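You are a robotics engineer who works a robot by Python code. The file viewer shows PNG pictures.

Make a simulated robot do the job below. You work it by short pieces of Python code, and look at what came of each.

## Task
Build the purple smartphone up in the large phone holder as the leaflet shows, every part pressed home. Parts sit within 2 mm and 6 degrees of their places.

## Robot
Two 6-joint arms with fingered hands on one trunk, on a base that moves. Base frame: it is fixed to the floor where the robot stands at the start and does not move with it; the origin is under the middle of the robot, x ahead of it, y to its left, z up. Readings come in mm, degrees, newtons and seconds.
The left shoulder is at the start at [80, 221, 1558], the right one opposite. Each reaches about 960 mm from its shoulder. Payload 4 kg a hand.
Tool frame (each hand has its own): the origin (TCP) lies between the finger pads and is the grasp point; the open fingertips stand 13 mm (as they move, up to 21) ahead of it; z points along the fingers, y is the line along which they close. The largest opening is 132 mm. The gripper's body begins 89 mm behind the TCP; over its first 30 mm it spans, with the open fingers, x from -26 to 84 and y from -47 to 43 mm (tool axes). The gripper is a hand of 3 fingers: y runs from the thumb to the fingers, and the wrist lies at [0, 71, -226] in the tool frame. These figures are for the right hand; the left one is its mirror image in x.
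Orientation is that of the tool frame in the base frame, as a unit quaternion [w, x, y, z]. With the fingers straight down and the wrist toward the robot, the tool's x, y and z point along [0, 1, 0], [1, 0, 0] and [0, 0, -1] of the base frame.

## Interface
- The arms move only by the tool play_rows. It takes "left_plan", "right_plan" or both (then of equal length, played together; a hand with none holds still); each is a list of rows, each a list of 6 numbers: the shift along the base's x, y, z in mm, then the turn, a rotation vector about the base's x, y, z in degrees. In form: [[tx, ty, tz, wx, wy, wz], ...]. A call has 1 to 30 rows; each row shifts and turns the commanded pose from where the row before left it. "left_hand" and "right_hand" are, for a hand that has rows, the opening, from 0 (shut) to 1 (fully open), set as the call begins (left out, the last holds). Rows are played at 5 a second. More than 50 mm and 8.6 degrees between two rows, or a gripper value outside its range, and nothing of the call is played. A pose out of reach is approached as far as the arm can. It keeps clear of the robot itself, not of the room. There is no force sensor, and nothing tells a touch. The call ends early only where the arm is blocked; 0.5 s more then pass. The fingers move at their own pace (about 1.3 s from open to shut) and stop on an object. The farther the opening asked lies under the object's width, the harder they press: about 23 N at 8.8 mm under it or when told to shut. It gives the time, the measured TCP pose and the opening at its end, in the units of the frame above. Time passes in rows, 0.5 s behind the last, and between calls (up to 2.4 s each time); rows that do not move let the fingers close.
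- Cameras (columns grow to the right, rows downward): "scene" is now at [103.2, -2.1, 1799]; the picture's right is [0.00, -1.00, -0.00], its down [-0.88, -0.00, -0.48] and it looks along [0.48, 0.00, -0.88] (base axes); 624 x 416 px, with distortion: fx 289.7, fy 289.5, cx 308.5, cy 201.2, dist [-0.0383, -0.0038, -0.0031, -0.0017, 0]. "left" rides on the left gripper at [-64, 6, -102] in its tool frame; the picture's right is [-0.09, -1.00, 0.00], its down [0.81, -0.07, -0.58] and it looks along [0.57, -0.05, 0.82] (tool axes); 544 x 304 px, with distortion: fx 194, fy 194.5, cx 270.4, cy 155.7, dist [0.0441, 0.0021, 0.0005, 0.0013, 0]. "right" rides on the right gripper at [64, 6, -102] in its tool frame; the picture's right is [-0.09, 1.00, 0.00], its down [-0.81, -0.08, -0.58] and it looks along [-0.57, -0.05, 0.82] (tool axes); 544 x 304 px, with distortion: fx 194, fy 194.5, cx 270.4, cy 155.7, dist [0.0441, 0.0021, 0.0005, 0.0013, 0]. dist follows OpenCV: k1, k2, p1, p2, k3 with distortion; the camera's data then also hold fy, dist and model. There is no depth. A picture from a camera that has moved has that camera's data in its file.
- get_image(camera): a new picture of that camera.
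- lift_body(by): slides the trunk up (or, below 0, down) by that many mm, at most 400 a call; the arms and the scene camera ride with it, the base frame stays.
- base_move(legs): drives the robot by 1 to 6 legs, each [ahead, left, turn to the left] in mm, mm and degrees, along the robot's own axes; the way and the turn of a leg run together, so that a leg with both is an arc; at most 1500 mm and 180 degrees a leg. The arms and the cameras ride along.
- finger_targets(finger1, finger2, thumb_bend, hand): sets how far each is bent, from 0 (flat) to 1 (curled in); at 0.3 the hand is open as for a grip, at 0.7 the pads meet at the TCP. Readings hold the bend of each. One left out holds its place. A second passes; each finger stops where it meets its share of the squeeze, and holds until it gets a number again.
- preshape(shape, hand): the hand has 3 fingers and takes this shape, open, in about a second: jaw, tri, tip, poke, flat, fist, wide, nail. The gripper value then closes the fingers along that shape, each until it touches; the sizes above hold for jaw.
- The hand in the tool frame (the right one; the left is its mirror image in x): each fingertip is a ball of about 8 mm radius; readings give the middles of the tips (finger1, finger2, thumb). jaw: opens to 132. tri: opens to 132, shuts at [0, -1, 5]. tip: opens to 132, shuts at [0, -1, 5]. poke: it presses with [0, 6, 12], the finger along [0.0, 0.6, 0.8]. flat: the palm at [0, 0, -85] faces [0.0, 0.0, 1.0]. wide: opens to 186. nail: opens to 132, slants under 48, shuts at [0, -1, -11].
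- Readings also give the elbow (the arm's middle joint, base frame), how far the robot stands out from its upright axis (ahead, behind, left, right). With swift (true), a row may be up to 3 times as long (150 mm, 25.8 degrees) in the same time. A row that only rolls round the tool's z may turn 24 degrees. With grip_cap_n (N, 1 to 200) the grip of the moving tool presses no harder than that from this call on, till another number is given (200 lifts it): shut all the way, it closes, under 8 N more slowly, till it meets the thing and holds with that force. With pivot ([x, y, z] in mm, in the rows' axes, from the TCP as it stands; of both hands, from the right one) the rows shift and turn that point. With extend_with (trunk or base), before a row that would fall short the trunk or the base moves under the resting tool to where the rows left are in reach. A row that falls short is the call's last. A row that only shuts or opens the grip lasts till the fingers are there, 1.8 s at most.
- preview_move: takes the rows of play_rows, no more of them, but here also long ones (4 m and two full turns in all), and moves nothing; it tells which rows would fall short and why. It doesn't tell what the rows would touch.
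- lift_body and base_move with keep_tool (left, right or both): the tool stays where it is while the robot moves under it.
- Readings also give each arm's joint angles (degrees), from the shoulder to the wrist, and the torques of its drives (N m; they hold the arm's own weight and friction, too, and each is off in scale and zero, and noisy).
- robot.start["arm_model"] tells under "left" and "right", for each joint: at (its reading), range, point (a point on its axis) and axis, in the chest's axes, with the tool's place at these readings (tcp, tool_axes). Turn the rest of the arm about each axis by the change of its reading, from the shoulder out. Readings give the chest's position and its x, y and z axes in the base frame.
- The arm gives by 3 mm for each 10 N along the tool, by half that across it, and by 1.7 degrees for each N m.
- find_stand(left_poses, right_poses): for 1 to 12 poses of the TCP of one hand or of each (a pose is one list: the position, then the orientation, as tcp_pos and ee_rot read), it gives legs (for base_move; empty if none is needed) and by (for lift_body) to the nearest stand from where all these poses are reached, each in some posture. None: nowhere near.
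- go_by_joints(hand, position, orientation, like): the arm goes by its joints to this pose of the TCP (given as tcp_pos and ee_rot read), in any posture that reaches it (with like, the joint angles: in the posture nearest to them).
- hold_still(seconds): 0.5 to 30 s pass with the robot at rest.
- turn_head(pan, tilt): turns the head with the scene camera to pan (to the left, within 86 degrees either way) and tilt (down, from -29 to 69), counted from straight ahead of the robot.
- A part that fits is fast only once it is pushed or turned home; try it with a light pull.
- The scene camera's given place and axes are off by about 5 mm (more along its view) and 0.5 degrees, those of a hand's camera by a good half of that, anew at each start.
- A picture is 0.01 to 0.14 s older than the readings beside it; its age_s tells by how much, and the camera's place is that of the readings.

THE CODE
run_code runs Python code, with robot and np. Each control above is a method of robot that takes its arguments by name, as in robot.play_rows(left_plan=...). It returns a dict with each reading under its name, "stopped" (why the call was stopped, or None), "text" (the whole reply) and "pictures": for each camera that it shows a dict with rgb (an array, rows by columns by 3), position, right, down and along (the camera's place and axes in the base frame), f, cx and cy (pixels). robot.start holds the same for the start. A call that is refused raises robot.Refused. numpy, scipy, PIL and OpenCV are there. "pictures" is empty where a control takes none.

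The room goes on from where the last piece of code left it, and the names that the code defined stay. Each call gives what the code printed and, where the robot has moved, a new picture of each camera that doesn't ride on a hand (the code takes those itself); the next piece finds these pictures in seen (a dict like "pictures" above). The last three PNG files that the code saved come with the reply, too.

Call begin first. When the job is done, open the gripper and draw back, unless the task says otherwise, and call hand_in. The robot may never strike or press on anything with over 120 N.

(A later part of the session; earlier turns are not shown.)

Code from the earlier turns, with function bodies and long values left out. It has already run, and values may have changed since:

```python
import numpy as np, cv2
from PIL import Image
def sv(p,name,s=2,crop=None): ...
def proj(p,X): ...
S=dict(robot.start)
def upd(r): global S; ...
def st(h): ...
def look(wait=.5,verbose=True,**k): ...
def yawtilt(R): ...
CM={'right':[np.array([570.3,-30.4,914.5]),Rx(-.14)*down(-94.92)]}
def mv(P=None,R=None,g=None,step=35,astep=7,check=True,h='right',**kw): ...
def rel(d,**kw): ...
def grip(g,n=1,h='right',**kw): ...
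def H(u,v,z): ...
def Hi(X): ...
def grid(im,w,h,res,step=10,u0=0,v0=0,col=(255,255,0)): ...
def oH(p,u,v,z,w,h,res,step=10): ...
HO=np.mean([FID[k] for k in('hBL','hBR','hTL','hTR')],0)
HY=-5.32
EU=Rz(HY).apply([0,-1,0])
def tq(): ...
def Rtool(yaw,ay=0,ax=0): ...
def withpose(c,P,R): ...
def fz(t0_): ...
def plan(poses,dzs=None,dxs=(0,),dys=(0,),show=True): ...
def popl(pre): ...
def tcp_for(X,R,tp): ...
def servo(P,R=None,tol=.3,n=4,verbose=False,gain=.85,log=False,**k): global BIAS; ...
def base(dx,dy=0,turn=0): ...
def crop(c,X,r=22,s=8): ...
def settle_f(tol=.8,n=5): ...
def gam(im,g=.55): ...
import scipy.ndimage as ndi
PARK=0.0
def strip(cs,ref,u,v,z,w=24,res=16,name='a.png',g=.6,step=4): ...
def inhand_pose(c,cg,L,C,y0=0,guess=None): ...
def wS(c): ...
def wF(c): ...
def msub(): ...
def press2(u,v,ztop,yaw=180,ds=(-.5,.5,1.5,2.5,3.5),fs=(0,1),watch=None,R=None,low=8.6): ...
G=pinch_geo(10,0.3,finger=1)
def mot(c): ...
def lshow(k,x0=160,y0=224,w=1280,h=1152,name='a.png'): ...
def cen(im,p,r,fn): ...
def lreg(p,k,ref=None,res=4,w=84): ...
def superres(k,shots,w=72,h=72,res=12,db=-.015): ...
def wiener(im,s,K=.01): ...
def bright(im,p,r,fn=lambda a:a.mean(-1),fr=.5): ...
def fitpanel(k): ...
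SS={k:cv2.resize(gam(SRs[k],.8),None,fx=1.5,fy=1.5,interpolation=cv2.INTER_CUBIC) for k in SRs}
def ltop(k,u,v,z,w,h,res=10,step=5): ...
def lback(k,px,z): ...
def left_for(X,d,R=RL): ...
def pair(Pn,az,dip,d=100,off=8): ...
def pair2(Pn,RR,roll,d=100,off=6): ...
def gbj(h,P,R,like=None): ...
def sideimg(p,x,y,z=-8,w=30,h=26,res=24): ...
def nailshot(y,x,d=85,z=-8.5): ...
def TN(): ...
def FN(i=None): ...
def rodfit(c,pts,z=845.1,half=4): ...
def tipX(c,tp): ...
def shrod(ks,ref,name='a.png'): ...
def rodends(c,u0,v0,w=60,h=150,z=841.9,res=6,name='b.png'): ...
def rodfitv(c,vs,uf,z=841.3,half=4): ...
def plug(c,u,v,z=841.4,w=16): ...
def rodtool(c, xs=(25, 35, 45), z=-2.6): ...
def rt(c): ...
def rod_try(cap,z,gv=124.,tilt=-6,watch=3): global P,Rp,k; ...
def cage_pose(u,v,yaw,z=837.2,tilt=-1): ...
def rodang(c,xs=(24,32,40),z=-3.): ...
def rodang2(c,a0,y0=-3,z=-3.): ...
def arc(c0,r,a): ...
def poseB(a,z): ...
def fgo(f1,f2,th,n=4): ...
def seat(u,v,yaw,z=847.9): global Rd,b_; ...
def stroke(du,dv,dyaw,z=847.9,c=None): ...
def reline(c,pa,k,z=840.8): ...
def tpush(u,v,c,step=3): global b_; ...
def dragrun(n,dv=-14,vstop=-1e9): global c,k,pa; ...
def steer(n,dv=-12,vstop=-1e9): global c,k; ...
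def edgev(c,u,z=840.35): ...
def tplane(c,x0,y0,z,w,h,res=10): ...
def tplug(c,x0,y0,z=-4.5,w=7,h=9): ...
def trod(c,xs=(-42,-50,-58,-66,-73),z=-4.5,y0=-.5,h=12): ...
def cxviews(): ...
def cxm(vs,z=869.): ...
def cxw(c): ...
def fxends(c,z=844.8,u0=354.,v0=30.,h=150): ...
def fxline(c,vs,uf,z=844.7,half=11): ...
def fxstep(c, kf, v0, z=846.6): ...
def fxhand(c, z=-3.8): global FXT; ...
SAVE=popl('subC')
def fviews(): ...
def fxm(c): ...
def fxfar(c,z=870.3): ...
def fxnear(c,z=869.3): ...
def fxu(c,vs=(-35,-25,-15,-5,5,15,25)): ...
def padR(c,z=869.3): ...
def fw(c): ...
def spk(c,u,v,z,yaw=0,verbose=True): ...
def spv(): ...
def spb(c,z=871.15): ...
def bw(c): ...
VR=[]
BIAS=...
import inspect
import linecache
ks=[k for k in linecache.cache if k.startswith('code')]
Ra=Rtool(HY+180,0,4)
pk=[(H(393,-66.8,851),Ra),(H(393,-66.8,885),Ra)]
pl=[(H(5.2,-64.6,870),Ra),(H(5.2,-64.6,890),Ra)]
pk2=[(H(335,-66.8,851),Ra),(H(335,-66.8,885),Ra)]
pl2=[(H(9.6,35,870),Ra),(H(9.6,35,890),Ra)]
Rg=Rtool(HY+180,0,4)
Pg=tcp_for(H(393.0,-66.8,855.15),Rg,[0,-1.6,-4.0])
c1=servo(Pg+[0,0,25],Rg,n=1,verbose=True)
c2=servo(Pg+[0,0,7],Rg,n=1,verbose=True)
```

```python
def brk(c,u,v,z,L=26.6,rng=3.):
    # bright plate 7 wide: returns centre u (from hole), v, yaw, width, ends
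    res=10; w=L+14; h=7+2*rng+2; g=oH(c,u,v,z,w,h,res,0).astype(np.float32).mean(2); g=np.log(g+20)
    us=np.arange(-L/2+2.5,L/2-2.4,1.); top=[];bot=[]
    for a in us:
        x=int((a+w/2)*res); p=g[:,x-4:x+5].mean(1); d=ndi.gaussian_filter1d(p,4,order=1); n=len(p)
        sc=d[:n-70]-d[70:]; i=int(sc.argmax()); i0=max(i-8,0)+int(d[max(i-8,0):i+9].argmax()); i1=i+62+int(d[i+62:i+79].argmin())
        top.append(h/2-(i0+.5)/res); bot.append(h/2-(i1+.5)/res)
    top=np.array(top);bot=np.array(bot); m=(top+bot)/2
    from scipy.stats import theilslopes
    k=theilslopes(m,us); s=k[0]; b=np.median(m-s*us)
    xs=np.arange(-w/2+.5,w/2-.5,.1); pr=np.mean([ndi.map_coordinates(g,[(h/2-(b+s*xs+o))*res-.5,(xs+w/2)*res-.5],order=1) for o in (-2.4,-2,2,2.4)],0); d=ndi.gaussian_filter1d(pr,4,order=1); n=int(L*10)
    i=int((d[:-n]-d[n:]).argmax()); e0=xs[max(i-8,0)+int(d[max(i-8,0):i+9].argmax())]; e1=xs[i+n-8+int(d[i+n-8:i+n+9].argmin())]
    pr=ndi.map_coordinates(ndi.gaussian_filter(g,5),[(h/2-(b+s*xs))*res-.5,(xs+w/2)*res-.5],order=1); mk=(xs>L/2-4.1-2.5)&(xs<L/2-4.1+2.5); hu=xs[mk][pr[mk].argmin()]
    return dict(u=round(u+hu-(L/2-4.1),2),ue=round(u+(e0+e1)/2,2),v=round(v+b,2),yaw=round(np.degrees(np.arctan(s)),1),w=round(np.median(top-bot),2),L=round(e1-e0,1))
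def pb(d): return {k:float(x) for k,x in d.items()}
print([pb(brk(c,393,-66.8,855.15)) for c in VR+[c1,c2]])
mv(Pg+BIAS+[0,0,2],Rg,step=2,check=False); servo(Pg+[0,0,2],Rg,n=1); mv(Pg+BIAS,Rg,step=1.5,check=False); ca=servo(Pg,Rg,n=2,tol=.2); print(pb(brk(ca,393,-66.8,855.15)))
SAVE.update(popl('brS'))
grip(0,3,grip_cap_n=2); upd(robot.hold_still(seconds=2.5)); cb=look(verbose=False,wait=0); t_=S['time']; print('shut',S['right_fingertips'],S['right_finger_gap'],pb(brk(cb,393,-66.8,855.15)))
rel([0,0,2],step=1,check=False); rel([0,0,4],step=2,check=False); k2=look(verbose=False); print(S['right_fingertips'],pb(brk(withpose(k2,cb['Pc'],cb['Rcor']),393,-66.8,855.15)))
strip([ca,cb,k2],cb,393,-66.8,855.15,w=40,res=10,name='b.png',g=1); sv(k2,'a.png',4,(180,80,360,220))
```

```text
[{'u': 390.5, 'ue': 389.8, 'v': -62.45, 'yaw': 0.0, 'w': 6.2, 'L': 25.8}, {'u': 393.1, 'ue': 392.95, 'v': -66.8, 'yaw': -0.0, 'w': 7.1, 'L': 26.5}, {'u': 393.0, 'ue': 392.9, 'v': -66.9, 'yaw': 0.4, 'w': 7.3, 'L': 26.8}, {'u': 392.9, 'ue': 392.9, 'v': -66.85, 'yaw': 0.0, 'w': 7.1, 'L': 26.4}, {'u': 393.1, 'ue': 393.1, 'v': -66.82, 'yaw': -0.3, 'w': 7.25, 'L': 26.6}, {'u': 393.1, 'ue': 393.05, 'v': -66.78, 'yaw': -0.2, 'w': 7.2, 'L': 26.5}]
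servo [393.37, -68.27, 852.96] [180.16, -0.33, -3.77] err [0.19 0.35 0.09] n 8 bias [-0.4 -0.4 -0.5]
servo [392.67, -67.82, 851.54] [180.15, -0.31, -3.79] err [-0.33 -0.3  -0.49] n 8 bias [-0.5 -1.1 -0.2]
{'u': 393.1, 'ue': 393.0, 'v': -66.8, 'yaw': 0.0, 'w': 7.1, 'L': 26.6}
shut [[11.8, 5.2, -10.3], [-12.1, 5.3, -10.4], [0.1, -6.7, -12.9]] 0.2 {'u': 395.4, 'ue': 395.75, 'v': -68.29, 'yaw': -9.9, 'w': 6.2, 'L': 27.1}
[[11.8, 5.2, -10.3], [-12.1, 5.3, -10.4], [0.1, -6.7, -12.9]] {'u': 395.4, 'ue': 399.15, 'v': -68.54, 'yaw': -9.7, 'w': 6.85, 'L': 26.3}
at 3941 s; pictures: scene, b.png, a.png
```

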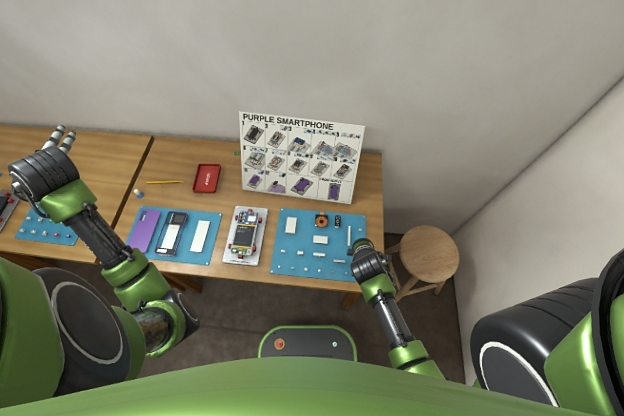

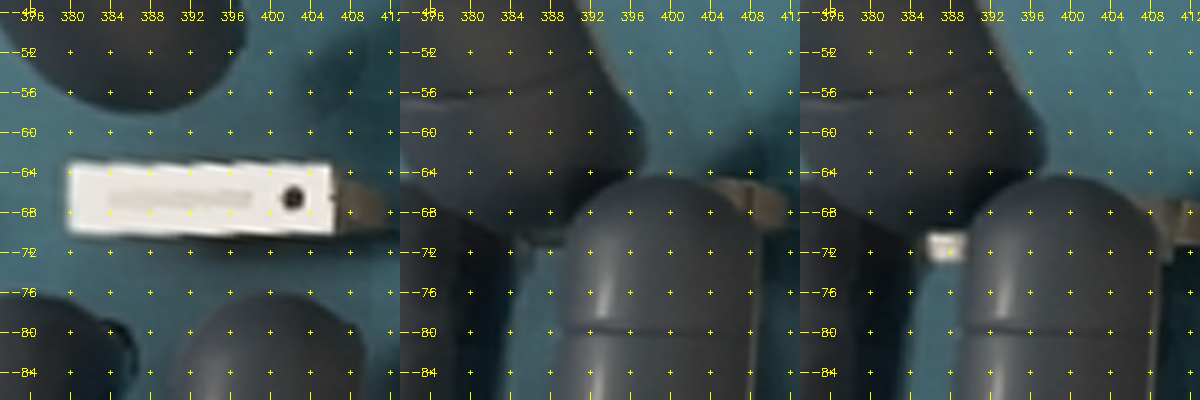

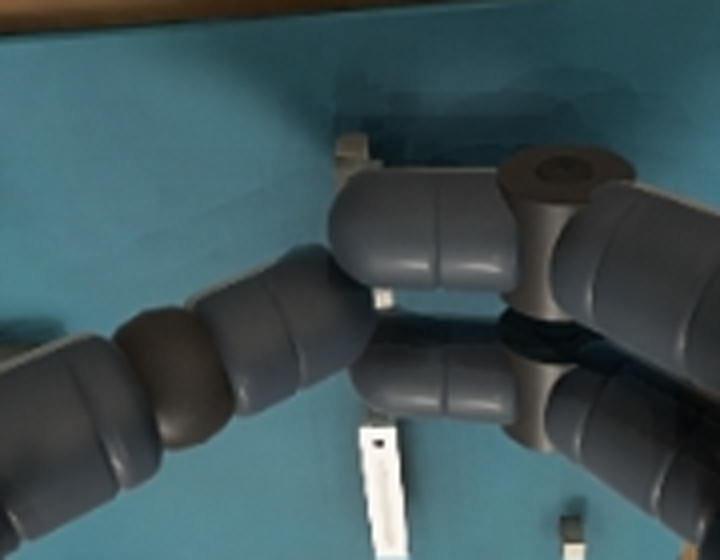

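```python
rel([0,0,10],step=3,check=False); k3=look(verbose=False); grip(24/132,5,grip_cap_n=30); k4=look(verbose=False)
print(pb(brk(k4,393,-68,855.15,rng=5)))
strip([k3,k4],None,393,-66.8,855.15,w=44,res=12,name='b.png',g=.8); sv(k4,'a.png',5,(200,70,340,190))
```

```text
{'u': 393.2, 'ue': 393.15, 'v': -68.23, 'yaw': -0.5, 'w': 7.2, 'L': 26.5}
at 3945 s; pictures: scene, b.png, a.png
```

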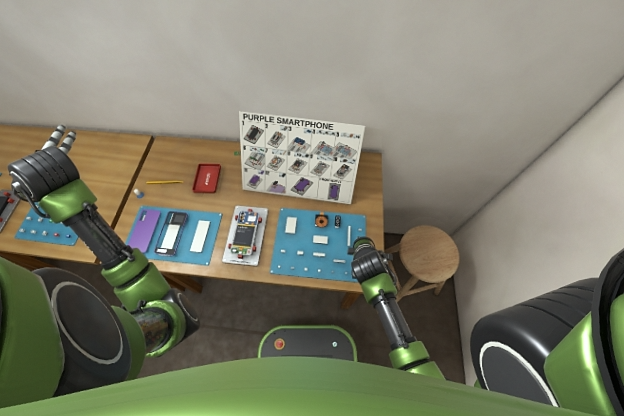

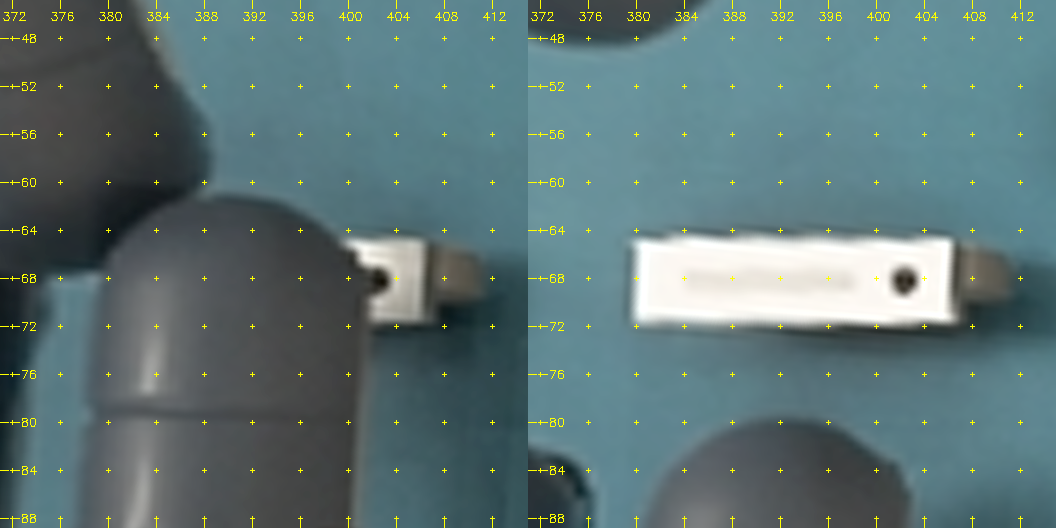

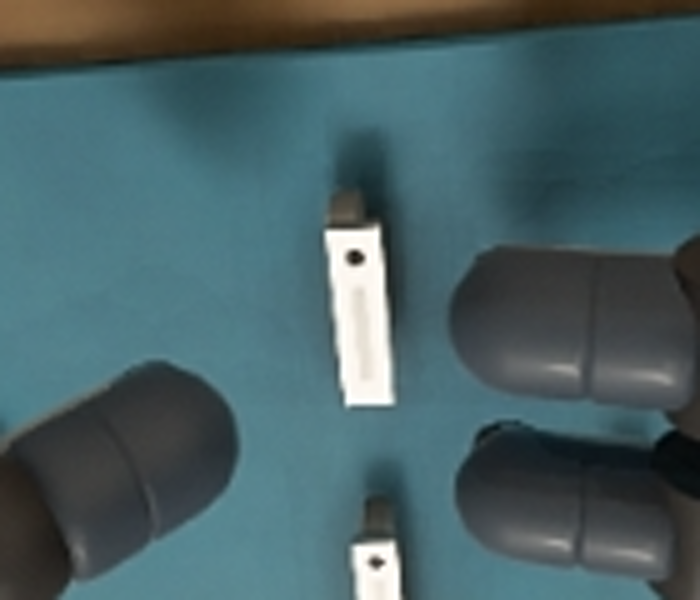

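```python
Image.fromarray(np.hstack([gam(crop(c,H(393,-67,855),40,7),.55) for c in (ca,cb)])).save('a.png')
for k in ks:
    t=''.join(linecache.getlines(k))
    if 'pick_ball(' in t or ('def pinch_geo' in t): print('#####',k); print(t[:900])
print(PARK)
```

```text
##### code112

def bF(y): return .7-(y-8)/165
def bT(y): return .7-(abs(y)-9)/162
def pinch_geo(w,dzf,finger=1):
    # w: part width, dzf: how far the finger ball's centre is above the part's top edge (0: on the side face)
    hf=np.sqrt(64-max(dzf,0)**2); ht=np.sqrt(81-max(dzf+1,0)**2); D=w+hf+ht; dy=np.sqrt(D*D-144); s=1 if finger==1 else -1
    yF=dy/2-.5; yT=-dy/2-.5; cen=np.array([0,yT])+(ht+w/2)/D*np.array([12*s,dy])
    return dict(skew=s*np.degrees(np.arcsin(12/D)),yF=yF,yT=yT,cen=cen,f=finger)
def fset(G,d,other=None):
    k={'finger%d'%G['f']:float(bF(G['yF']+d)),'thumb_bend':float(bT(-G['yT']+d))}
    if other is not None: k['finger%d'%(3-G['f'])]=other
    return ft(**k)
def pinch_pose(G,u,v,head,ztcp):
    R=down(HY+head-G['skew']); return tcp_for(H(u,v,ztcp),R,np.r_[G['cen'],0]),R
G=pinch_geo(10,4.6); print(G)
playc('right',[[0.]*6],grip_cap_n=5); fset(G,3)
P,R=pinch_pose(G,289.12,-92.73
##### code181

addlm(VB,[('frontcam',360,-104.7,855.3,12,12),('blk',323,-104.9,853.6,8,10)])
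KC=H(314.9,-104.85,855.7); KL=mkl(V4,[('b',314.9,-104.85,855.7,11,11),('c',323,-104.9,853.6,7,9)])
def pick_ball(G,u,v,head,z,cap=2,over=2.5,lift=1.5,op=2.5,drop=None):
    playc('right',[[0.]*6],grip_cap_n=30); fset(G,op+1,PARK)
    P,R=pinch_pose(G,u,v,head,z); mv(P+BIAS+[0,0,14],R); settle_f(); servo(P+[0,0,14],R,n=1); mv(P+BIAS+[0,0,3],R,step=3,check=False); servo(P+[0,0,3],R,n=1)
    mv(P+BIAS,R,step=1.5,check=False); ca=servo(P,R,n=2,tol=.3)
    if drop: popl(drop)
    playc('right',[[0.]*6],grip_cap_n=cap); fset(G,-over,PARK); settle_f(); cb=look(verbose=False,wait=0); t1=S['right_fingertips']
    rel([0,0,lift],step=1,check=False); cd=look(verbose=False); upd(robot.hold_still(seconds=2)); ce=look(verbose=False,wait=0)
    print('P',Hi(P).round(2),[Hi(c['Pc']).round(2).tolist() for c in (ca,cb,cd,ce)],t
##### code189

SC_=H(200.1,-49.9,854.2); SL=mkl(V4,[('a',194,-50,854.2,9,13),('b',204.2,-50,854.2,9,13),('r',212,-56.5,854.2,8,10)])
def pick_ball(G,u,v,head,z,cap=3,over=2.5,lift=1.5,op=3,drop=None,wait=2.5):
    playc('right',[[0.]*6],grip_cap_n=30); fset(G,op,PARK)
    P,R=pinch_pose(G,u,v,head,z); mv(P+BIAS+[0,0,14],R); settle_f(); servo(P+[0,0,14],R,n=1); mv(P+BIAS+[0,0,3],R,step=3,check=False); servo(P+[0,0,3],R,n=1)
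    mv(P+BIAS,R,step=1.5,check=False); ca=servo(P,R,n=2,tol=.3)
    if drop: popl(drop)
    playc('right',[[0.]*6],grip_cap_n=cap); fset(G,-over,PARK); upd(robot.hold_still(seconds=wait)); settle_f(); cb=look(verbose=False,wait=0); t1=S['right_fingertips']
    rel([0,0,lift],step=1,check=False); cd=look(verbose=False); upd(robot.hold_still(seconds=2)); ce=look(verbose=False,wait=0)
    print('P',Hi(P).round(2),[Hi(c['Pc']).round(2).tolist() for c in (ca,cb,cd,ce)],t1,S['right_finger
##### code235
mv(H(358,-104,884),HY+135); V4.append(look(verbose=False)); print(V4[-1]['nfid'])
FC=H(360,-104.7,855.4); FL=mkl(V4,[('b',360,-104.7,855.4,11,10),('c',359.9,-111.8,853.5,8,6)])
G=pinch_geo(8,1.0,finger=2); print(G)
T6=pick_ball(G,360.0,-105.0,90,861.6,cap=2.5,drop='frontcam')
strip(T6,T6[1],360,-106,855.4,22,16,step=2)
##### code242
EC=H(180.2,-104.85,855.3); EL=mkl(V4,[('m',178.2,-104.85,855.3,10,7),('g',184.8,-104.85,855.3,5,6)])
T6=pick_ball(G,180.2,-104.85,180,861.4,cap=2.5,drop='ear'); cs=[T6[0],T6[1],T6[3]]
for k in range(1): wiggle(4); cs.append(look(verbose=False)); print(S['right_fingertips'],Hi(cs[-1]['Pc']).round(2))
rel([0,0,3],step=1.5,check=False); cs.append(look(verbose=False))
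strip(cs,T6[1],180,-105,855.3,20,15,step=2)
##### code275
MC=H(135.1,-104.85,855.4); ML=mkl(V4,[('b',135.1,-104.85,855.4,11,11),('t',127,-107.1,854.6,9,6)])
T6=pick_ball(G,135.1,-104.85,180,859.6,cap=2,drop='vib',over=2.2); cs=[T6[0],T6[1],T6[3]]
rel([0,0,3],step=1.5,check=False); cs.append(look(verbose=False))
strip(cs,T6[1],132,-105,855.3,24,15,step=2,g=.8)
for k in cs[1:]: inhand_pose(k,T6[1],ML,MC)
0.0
at 3945 s; pictures: a.png
```

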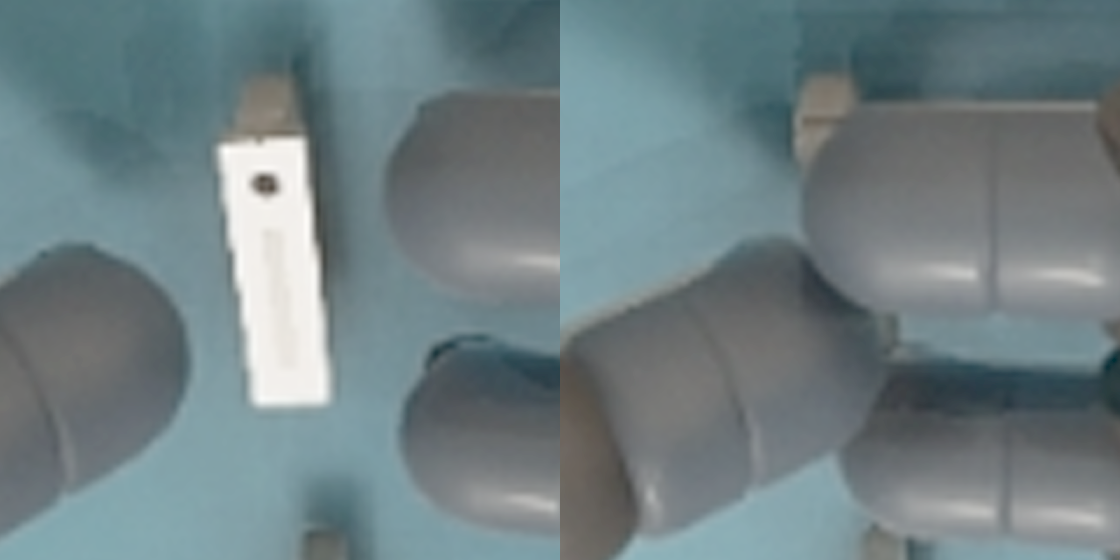

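```python
grip(16/132,5,grip_cap_n=200)
Pg=tcp_for(H(393.15,-67.7,855.15),Rg,[0,-1.5,-4.9])
mv(Pg+BIAS+[0,0,5],Rg,step=4); servo(Pg+[0,0,5],Rg,n=1); mv(Pg+BIAS+[0,0,1.5],Rg,step=2,check=False); servo(Pg+[0,0,1.5],Rg,n=1); mv(Pg+BIAS,Rg,step=1.,check=False); ca=servo(Pg,Rg,n=4,tol=.22,gain=.6); print(pb(brk(ca,393,-68,855.15)))
grip(0,3,grip_cap_n=2); upd(robot.hold_still(seconds=2.5)); cb=look(verbose=False,wait=0); t_=S['time']; print('shut',S['right_fingertips'],S['right_finger_gap'],Hi(cb['Pc']).round(2))
cs=[ca,cb]
if S['right_finger_gap']>.8:
    rel([0,0,2],step=1,check=False); rel([0,0,3],step=1.5,check=False); k2=look(verbose=False); print(S['right_fingertips']); cs.append(k2)
Image.fromarray(np.hstack([gam(crop(c,c['Pc']+[0,0,4],36,6),.6) for c in cs])).save('a.png')
```

```text
servo [392.82, -68.71, 854.43] [180.2, -0.31, -3.76] err [-0.17 -0.31  0.73] n 7 bias [-1.7 -0.8 -0.4]
servo [393.28, -69.19, 851.39] [180.19, -0.33, -3.74] err [0.35 0.09 0.27] n 7 bias [-1.3 -1.1 -0.4]
servo [393.37, -68.99, 850.73] [180.12, -0.47, -3.74] err [ 0.15  0.21 -0.58] n 7 bias [-1.4 -0.8 -0.6]
{'u': 393.2, 'ue': 392.95, 'v': -68.15, 'yaw': -0.0, 'w': 7.1, 'L': 26.7}
shut [[12.5, 5.3, -10.8], [-12.1, 4.8, -10.6], [-0.3, -5.5, -12.3]] 0.0 [393.35 -68.86 850.89]
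at 3961 s; pictures: scene, a.png
```

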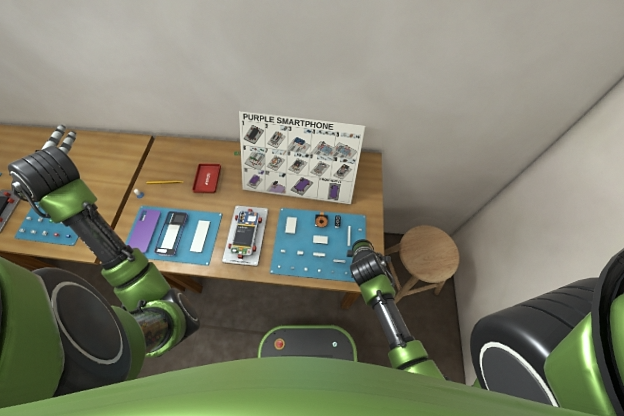

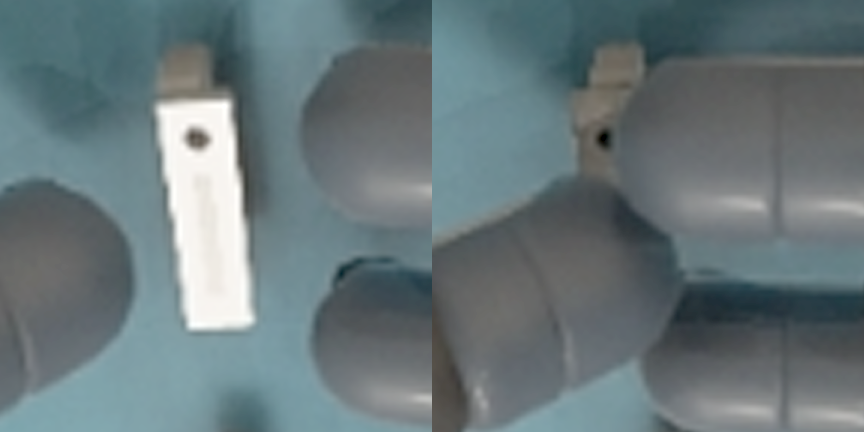

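```python
cs=[cb]
for d in (1.5,1.5,2):
    rel([0,0,d],step=1,check=False); k2=look(verbose=False); print(S['right_fingertips'],Hi(k2['Pc']).round(2)); cs.append(k2)
Image.fromarray(np.hstack([gam(crop(c,c['Pc']+[0,0,4],32,5),.6) for c in cs])).save('a.png')
```

```text
[[12.5, 5.3, -10.8], [-12.1, 4.8, -10.6], [-0.3, -5.5, -12.3]] [393.14 -68.98 851.82]
[[12.5, 5.3, -10.8], [-12.1, 4.8, -10.6], [-0.3, -5.5, -12.3]] [392.64 -69.1  853.47]
[[12.5, 5.3, -10.8], [-12.1, 4.8, -10.6], [-0.3, -5.5, -12.3]] [393.23 -69.2  855.16]
at 3965 s; pictures: scene, a.png
```

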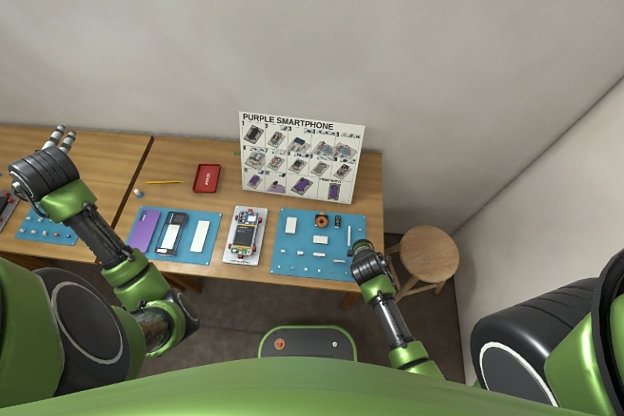

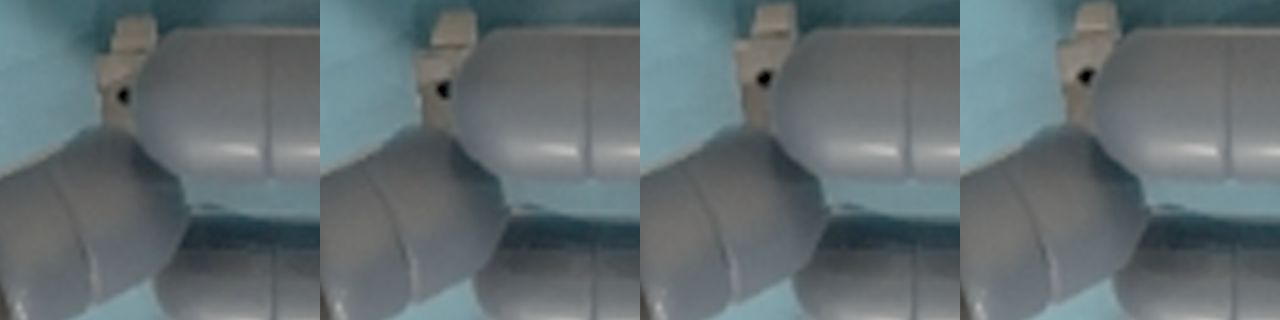

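```python
rel([0,0,12],step=3,check=False); grip(30/132,5,grip_cap_n=30); k4=look(verbose=False); print(pb(brk(k4,393,-66,855.15,rng=4)))
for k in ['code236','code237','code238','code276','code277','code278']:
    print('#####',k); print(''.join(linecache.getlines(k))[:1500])
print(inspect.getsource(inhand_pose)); print(G)
strip([k4],None,393,-66.8,855.15,w=44,res=12,name='b.png',g=.8)
```

```text
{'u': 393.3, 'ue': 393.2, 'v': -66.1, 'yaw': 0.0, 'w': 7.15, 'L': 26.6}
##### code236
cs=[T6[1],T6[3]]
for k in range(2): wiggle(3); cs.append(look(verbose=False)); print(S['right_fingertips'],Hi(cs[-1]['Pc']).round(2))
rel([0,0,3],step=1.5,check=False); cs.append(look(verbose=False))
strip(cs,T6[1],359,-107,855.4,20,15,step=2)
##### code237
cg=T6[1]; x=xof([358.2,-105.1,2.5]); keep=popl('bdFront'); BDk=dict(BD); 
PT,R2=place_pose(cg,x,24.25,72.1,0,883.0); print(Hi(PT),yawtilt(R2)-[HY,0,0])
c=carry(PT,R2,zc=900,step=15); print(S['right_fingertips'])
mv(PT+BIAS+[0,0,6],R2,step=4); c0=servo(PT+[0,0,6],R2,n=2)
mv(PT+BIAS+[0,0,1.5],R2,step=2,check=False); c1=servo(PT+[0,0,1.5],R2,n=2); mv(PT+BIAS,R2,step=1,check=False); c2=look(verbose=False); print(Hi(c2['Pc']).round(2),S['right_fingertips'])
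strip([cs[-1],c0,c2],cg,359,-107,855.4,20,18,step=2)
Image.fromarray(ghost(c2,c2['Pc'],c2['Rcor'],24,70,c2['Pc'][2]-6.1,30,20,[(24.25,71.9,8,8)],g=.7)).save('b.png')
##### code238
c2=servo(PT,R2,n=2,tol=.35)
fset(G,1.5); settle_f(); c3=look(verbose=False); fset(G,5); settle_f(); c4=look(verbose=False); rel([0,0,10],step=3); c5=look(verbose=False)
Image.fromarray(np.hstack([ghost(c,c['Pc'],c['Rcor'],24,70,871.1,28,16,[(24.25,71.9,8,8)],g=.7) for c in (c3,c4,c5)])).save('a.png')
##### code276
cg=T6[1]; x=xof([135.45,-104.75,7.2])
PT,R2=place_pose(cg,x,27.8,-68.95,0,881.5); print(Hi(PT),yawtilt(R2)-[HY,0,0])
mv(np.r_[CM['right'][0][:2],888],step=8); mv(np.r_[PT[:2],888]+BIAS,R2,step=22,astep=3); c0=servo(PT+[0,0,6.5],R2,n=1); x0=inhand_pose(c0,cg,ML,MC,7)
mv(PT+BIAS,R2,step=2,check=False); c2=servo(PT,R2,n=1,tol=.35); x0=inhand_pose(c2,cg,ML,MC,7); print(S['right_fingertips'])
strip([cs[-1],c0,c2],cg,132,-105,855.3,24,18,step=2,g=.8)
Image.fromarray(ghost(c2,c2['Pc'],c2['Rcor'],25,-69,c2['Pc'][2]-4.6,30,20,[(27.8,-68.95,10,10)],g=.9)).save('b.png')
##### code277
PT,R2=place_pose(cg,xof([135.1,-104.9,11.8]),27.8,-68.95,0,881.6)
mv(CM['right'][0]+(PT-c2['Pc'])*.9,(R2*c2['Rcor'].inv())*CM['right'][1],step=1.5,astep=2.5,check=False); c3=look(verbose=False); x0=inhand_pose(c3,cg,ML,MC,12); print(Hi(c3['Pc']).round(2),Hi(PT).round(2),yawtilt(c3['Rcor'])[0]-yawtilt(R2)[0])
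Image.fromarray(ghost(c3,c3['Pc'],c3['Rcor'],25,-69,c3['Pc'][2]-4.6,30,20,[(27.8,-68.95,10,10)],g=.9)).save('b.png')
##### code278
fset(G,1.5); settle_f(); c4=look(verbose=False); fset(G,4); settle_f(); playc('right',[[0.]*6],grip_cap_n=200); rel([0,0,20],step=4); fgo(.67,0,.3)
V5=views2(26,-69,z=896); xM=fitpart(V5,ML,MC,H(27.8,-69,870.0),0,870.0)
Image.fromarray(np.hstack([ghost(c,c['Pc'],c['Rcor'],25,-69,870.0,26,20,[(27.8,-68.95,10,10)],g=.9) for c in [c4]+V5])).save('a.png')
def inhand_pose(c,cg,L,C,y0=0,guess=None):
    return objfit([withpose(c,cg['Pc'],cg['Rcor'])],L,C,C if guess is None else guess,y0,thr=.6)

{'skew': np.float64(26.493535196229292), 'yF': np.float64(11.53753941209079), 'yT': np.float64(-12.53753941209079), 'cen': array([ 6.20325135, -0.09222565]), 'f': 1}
at 3968 s; pictures: scene, b.png
```

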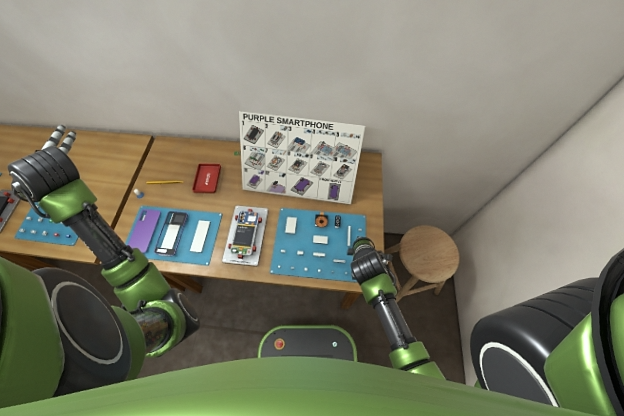

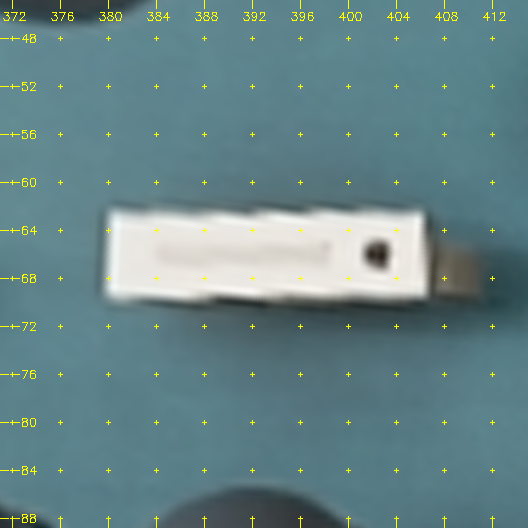

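```python
mv(H(393,-66,890),Rtool(HY+150),step=12); grip(80/132,4,grip_cap_n=200); upd(robot.preshape(shape='jaw',hand='right')); grip(70/132,5)
def vert(c,P0,ea,w,h,res):
    aa,zz=np.meshgrid((np.arange(int(w*res))+.5)/res-w/2,h/2-(np.arange(int(h*res))+.5)/res); X=P0+aa[...,None]*ea+zz[...,None]*np.array([0,0,1.])
    uv=proj(c,X.reshape(-1,3)).reshape(*aa.shape,2).astype(np.float32); return cv2.remap(c['rgb'],uv[...,0],uv[...,1],cv2.INTER_CUBIC)
Rv=Rtool(HY+100); mv(H(375,-45,880)+BIAS,Rv,step=12); mv(H(375,-45,872)+BIAS,Rv,step=4); cv1=look(); st('right')
Image.fromarray(grid(gam(vert(cv1,H(365,-69.6,851),EU,110,20,12),.8),110,20,12,2,365,851)).save('a.png'); sv(cv1,'b.png',2)
```

```text
loc {'lens2': 0.1, 'ris2': 0.02, 'ris3': 0.16, 'ris4': 0.04, 'brL': 0.02} {'matRR': (11, 0.01), 'matRT': (4, -0.16)} d [ 0.06  0.35  0.04 -0.03  0.1  -0.05] sig [0.1  0.11 0.11 0.11 0.07 0.05]
right t 3978.1 [ 539.8 -404.9  871.3] rv [ 0.  -0.2 94.6] gap 69.6 J [-23.8, -4.1, 0.0, 87.2, -37.6, -96.7, -70.5] chestz 1554.0
at 3978 s; pictures: scene, a.png, b.png
```

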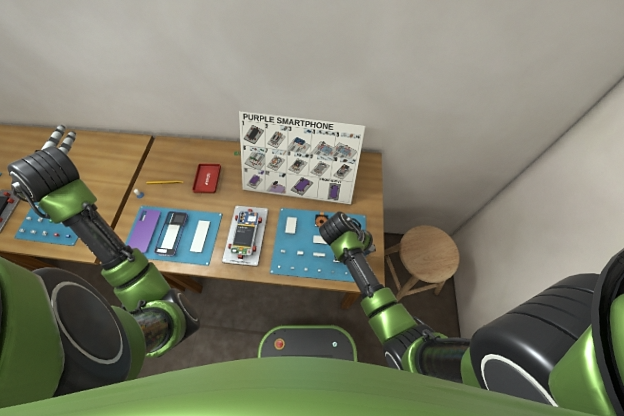

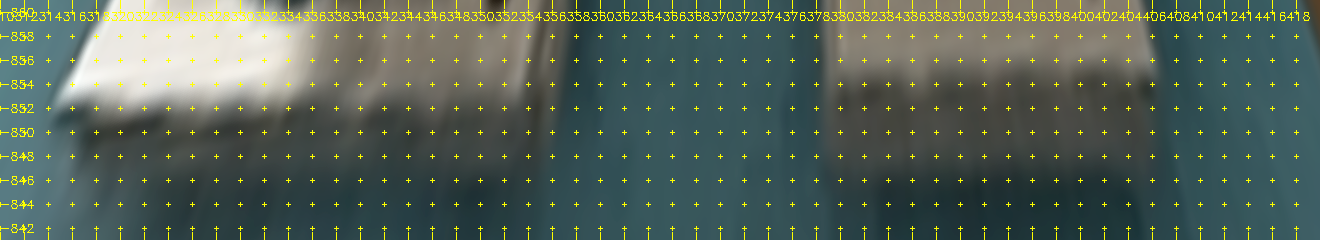

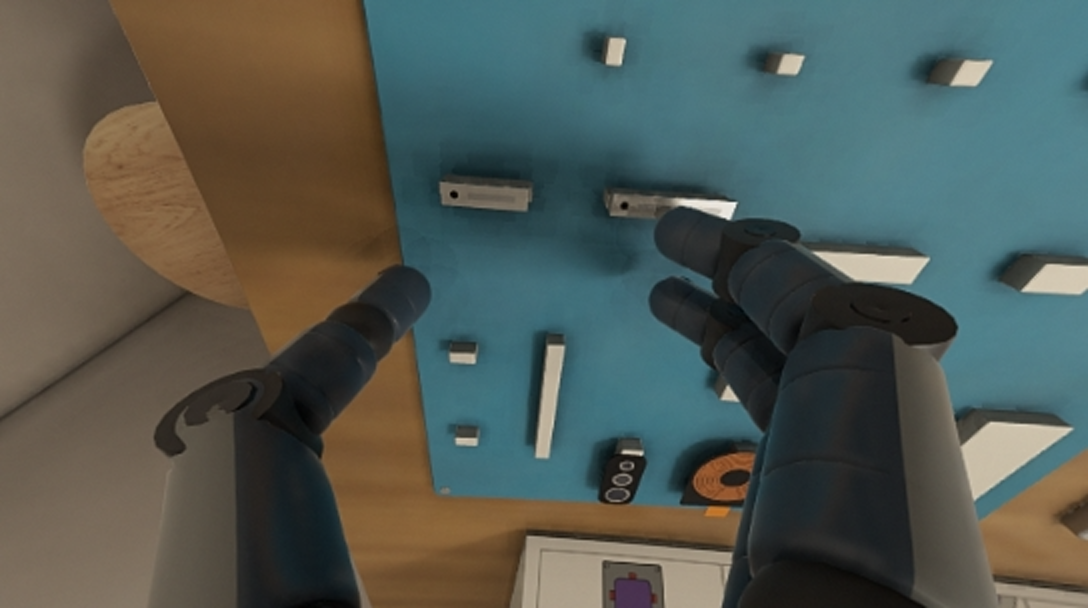

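```python
grip(110/132,4); Rv=Rtool(HY+95); mv(H(393,-90,874)+BIAS,Rv,step=10); cv2_=look(); mv(H(340,-90,874)+BIAS,Rv,step=10); cv3=look()
a=cv2.resize(gam(vert(cv2_,H(393,-69.6,852),EU,40,24,24),.8),None,fx=1,fy=1); a=grid(a,40,24,24,2,393,852)
Image.fromarray(a).save('a.png'); Image.fromarray(grid(gam(vert(cv3,H(335,-70.3,852),EU,50,24,24),.8),50,24,24,2,335,852)).save('b.png')
```

```text
loc {'rBR': 0.08, 'ris2': 0.02, 'ris3': 0.02, 'ris4': 0.03, 'brL': 0.21} {'matRR': (12, -0.05)} d [0.37 0.4  0.01 0.03 0.01 0.07] sig [0.1  0.13 0.18 0.12 0.11 0.05]
loc {'rBR': 0.09, 'ris1': 0.06, 'ris3': 0.07, 'ris4': 0.03, 'brL': 0.18} {'matRR': (8, -0.02)} d [-0.24  0.02 -0.04 -0.04  0.05  0.04] sig [0.1  0.17 0.11 0.1  0.09 0.05]
at 3984 s; pictures: scene, a.png, b.png
```

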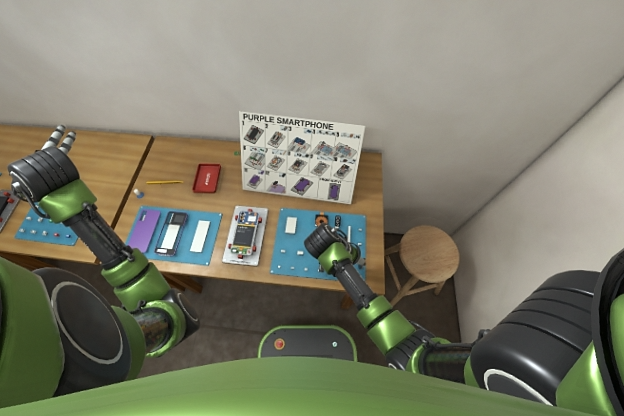

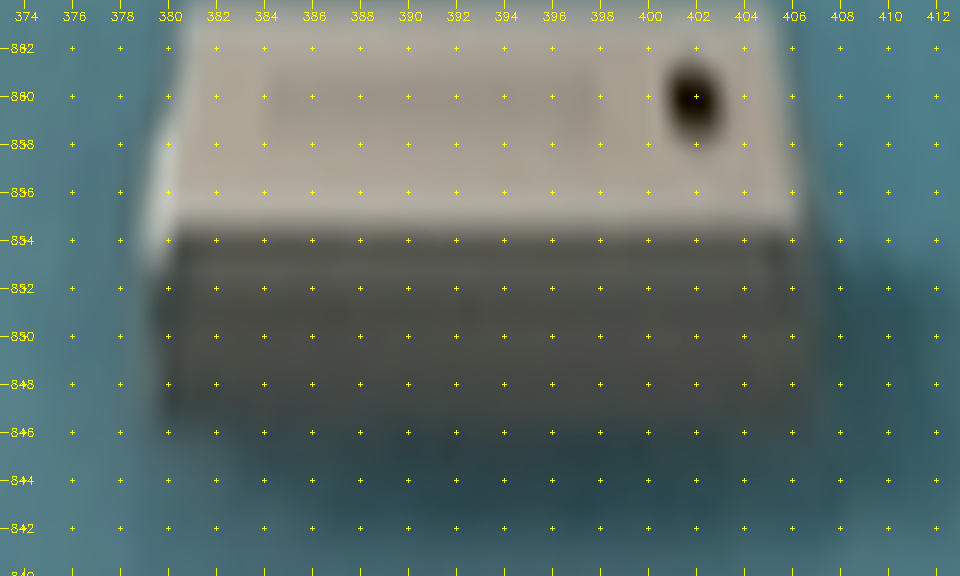

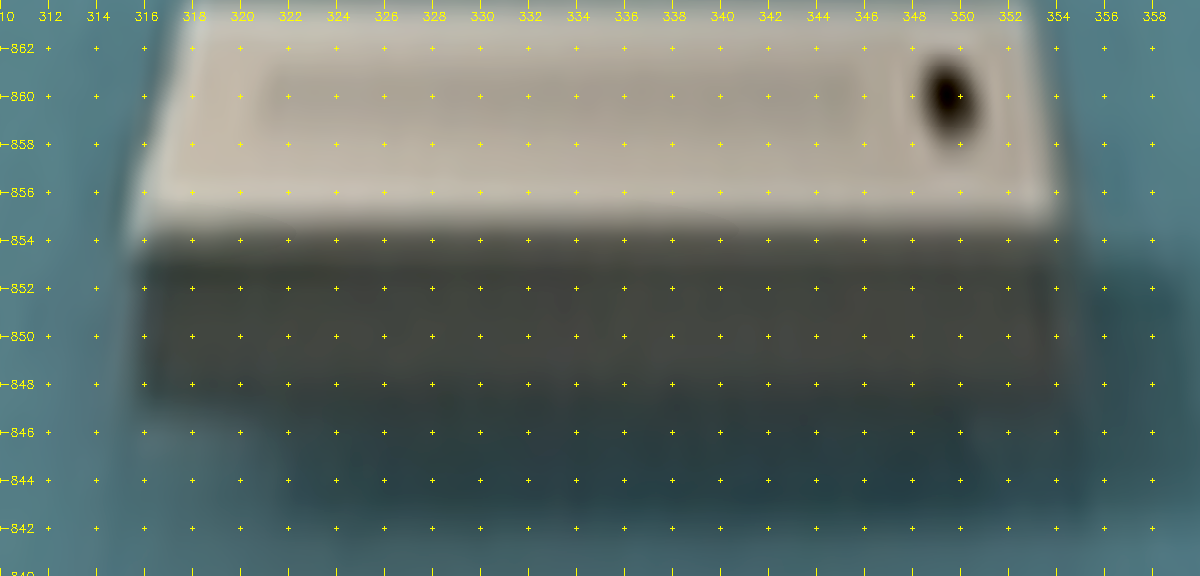

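```python
mv(H(340,-70,900),Rtool(HY+140),step=12); grip(14/132,7,grip_cap_n=200); settle_f(); print(S['right_fingertips'],S['right_finger_gap'])
grip(7/132,4); settle_f(); print(S['right_fingertips'],S['right_finger_gap'])
Rg=Rtool(HY+180,0,-1); TP=np.array([0,.2,4.1]); PT=tcp_for(H(5.2,-64.5,882.4),Rg,TP)
mv(PT+[0,0,14],Rg,step=25); c=look(verbose=False,sp=3); BIAS=c['cmd']-c['Pc']; mv(PT+BIAS+[0,0,4],Rg,step=4); c0=servo(PT+[0,0,4],Rg,n=3,tol=.2,verbose=True); st('right')
bT=CM['right'][0]-c0['Pc']; RT=CM['right'][1]*c0['Rcor'].inv()*Rg; print(bT,yawtilt(RT)-[HY,0,0])
grip(50/132,5); mv(PT+bT+[0,0,10],step=4); c1=look(verbose=False)
Image.fromarray(grid(gam(oH(c1,3,-66,869,60,36,16,0),.8),60,36,16,5,3,-66)).save('b.png'); sv(c0,'a.png',2)
```

```text
[[12.2, 15.4, 4.4], [-11.8, 15.0, 4.7], [0.0, -15.9, 3.9]] 14.2
[[12.5, 11.4, 5.4], [-12.2, 11.3, 4.6], [-0.7, -11.8, 4.1]] 7.4
loc {'hBR': 0.18, 'lBR': 0.19, 'shL': 0.18, 'shR': 0.11, 'earp': 0.12, 'motor': 0.09, 'btc': 0.15, 'bte': 0.43, 'btf': 0.33} {'frisR': (14, -0.16), 'frisB': (6, -0.12), 'plateL': (5, -0.01), 'plateB': (6, -0.17), 'plateT': (9, -0.1), 'matLB': (2, 0.03), 'sTLL': (1, 0.56), 'sTLT': (2, -0.26), 'sTRT': (2, 0.04), 'sBLL': (3, -0.2), 'sBLT': (2, -0.0), 'sBRT': (2, 0.01), 'sTL': (2, -0.01), 'sTT': (3, 0.15)} d [ 0.44  0.48 -0.54  0.01  0.12  0.05] sig [0.05 0.07 0.1  0.05 0.04 0.03]
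loc {'hBR': 0.5, 'lBR': 0.08, 'shL': 0.13, 'shR': 0.21, 'earp': 0.16, 'motor': 0.16, 'btc': 0.17, 'bte': 0.45, 'btf': 0.5} {'frisR': (14, -0.1), 'frisB': (6, 0.18), 'plateL': (5, 0.01), 'plateB': (6, -0.11), 'plateT': (10, -0.11), 'matLB': (2, -0.07), 'sTLL': (1, 0.36), 'sTLT': (2, -0.38), 'sTRT': (2, 0.01), 'sBLL': (3, -0.12), 'sBLT': (2, -0.02), 'sBRT': (2, 0.02), 'sTL': (2, -0.06), 'sTT': (3, 0.12)} d [ 0.3   0.31 -0.51  0.09  0.19  0.14] sig [0.05 0.09 0.09 0.05 0.04 0.03]
loc {'hBR': 0.05, 'lBR': 0.02, 'shL': 0.17, 'shR': 0.19, 'earp': 0.12, 'motor': 0.13, 'btc': 0.18, 'bte': 0.42, 'btf': 0.52} {'frisR': (14, -0.1), 'frisB': (6, -0.19), 'plateL': (5, -0.01), 'plateB': (6, -0.19), 'plateT': (9, -0.16), 'matLB': (2, 0.08), 'sTLT': (2, -0.41), 'sTRT': (2, 0.03), 'sBLL': (3, -0.08), 'sBLT': (2, -0.03), 'sBRT': (2, -0.01), 'sTL': (2, -0.01), 'sTT': (3, 0.15)} d [ 0.35  0.22 -0.16  0.04  0.17  0.06] sig [0.05 0.07 0.09 0.05 0.04 0.03]
loc {'hBR': 0.12, 'lBR': 0.08, 'shL': 0.17, 'shR': 0.17, 'earp': 0.11, 'motor': 0.11, 'btc': 0.18, 'bte': 0.38, 'btf': 0.48} {'frisR': (14, -0.1), 'frisB': (6, -0.16), 'plateL': (5, 0.03), 'plateB': (6, -0.2), 'plateT': (9, -0.12), 'matLB': (2, 0.03), 'sTLT': (2, -0.39), 'sTRT': (2, 0.02), 'sBLL': (3, -0.2), 'sBLT': (2, -0.07), 'sBRT': (2, 0.01), 'sTL': (2, -0.02), 'sTT': (3, 0.19)} d [ 0.37  0.28 -0.04  0.05  0.11 -0.03] sig [0.05 0.07 0.09 0.05 0.04 0.02]
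servo [4.84, -63.98, 890.64] [179.81, 0.09, 0.86] err [-0.28 -0.33 -0.15] n 15 bias [-0.5 -1.6  0.8]
right t 4000.3 [555.8 -35.3 890.5] rv [  1.1  -0.1 174.4] gap 7.5 J [-58.6, 25.7, 0.0, 51.3, -39.5, -63.7, -101.7] chestz 1553.1
[-0.56032987 -1.67625577  0.7971247 ] [180.10285979  -0.01407727   0.93001185]
at 4003 s; pictures: scene, b.png, a.png
```

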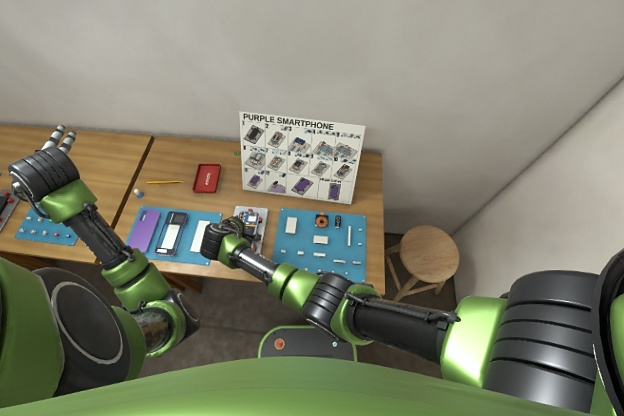

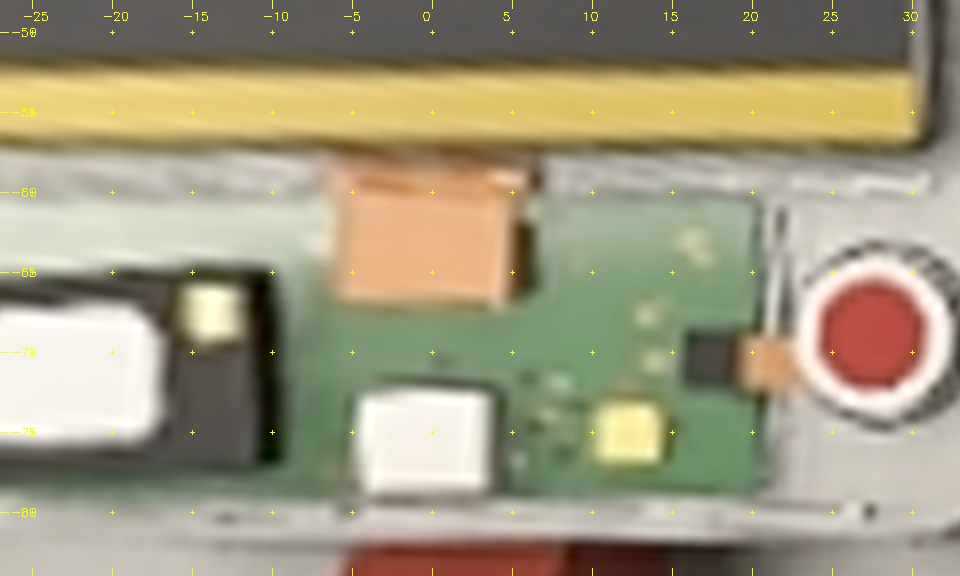

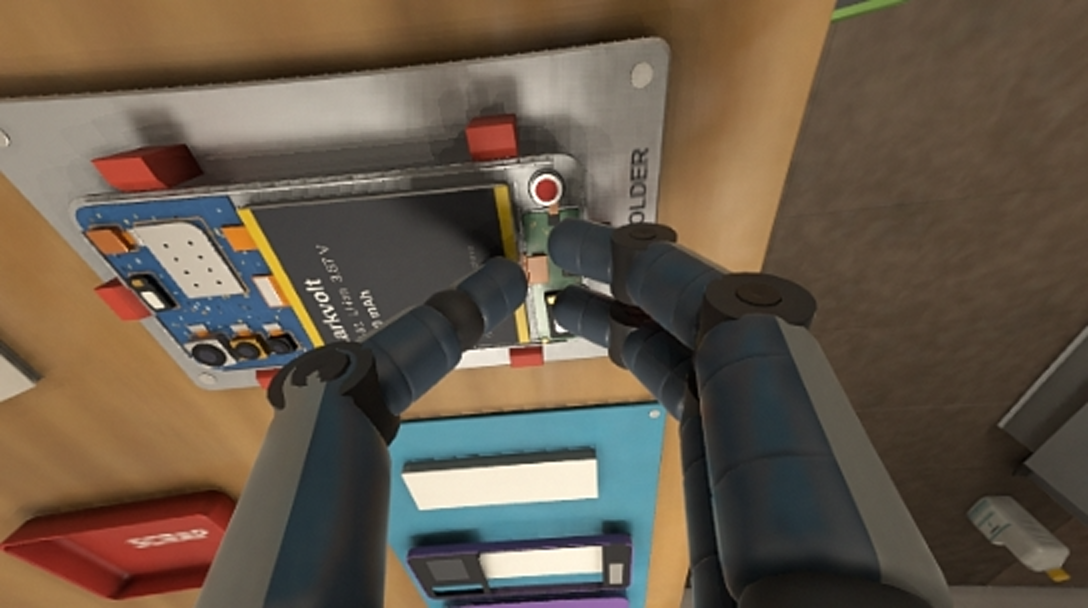

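```python
mv(H(30,-64,905),step=15); grip(14/132,4); Pg=tcp_for(H(393.25,-66.35,854.85),Rg,TP)
mv(Pg+[0,0,28],Rg,step=25); c=look(verbose=False,sp=3); BIAS=c['cmd']-c['Pc']; mv(Pg+BIAS+[0,0,7],Rg,step=5); c=servo(Pg+[0,0,7],Rg,n=2); print(pb(brk(c,393.2,-66,855.15)))
mv(Pg+BIAS+[0,0,2],Rg,step=2,check=False); servo(Pg+[0,0,2],Rg,n=1); t0_=tq(); mv(Pg+BIAS,Rg,step=1.,check=False); ca=servo(Pg,Rg,n=3,tol=.22,gain=.6); print(pb(brk(ca,393.2,-66,855.15)),round(fz(t0_),1),S['right_fingertips'])
grip(0,3,grip_cap_n=2); upd(robot.hold_still(seconds=2.)); cb=look(verbose=False,wait=0); t_=S['time']; print('shut',S['right_fingertips'],S['right_finger_gap'],Hi(cb['Pc']).round(2))
cs=[ca,cb]
if S['right_finger_gap']>3:
    rel([0,0,2],step=1,check=False); k2=look(verbose=False); print(S['right_fingertips'],Hi(k2['Pc']).round(2)); cs.append(k2); upd(robot.hold_still(seconds=3)); k3=look(verbose=False,wait=0); cs.append(k3); print(S['right_fingertips'])
Image.fromarray(np.hstack([gam(crop(c,c['Pc']-[0,0,4],32,5),.6) for c in cs])).save('a.png'); strip(cs,cb,398,-66,855.15,w=24,res=13,name='b.png',g=.7,step=2)
```

```text
servo [393.61, -65.98, 865.7] [179.86, 0.1, 1.2] err [-0.07  0.36  0.25] n 8 bias [ 0.1 -0.7  0. ]
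{'u': 393.2, 'ue': 393.3, 'v': -66.05, 'yaw': 0.0, 'w': 7.1, 'L': 26.6}
servo [392.62, -66.32, 860.84] [179.88, 0.03, 0.84] err [ 0.18 -0.65  0.1 ] n 8 bias [-0.4 -1.3 -0.1]
servo [393.41, -65.66, 859.23] [179.89, 0.3, 0.95] err [-0.4   0.2  -0.28] n 7 bias [-0.7 -0.7 -0.3]
{'u': 393.3, 'ue': 393.25, 'v': -66.0, 'yaw': 0.0, 'w': 7.2, 'L': 26.7} 3.5 [[12.5, 15.7, 5.3], [-11.8, 15.5, 5.4], [0.4, -15.9, 4.2]]
shut [[12.5, 9.9, 4.3], [-12.5, 9.9, 4.8], [-0.2, -11.6, 3.8]] 6.5 [393.35 -66.34 858.58]
[[12.5, 9.9, 4.3], [-12.5, 9.9, 4.8], [-0.2, -11.6, 3.8]] [393.52 -66.47 860.9 ]
[[12.5, 9.9, 4.3], [-12.5, 9.9, 4.8], [-0.2, -11.6, 3.8]]
at 4029 s; pictures: scene, a.png, b.png
```

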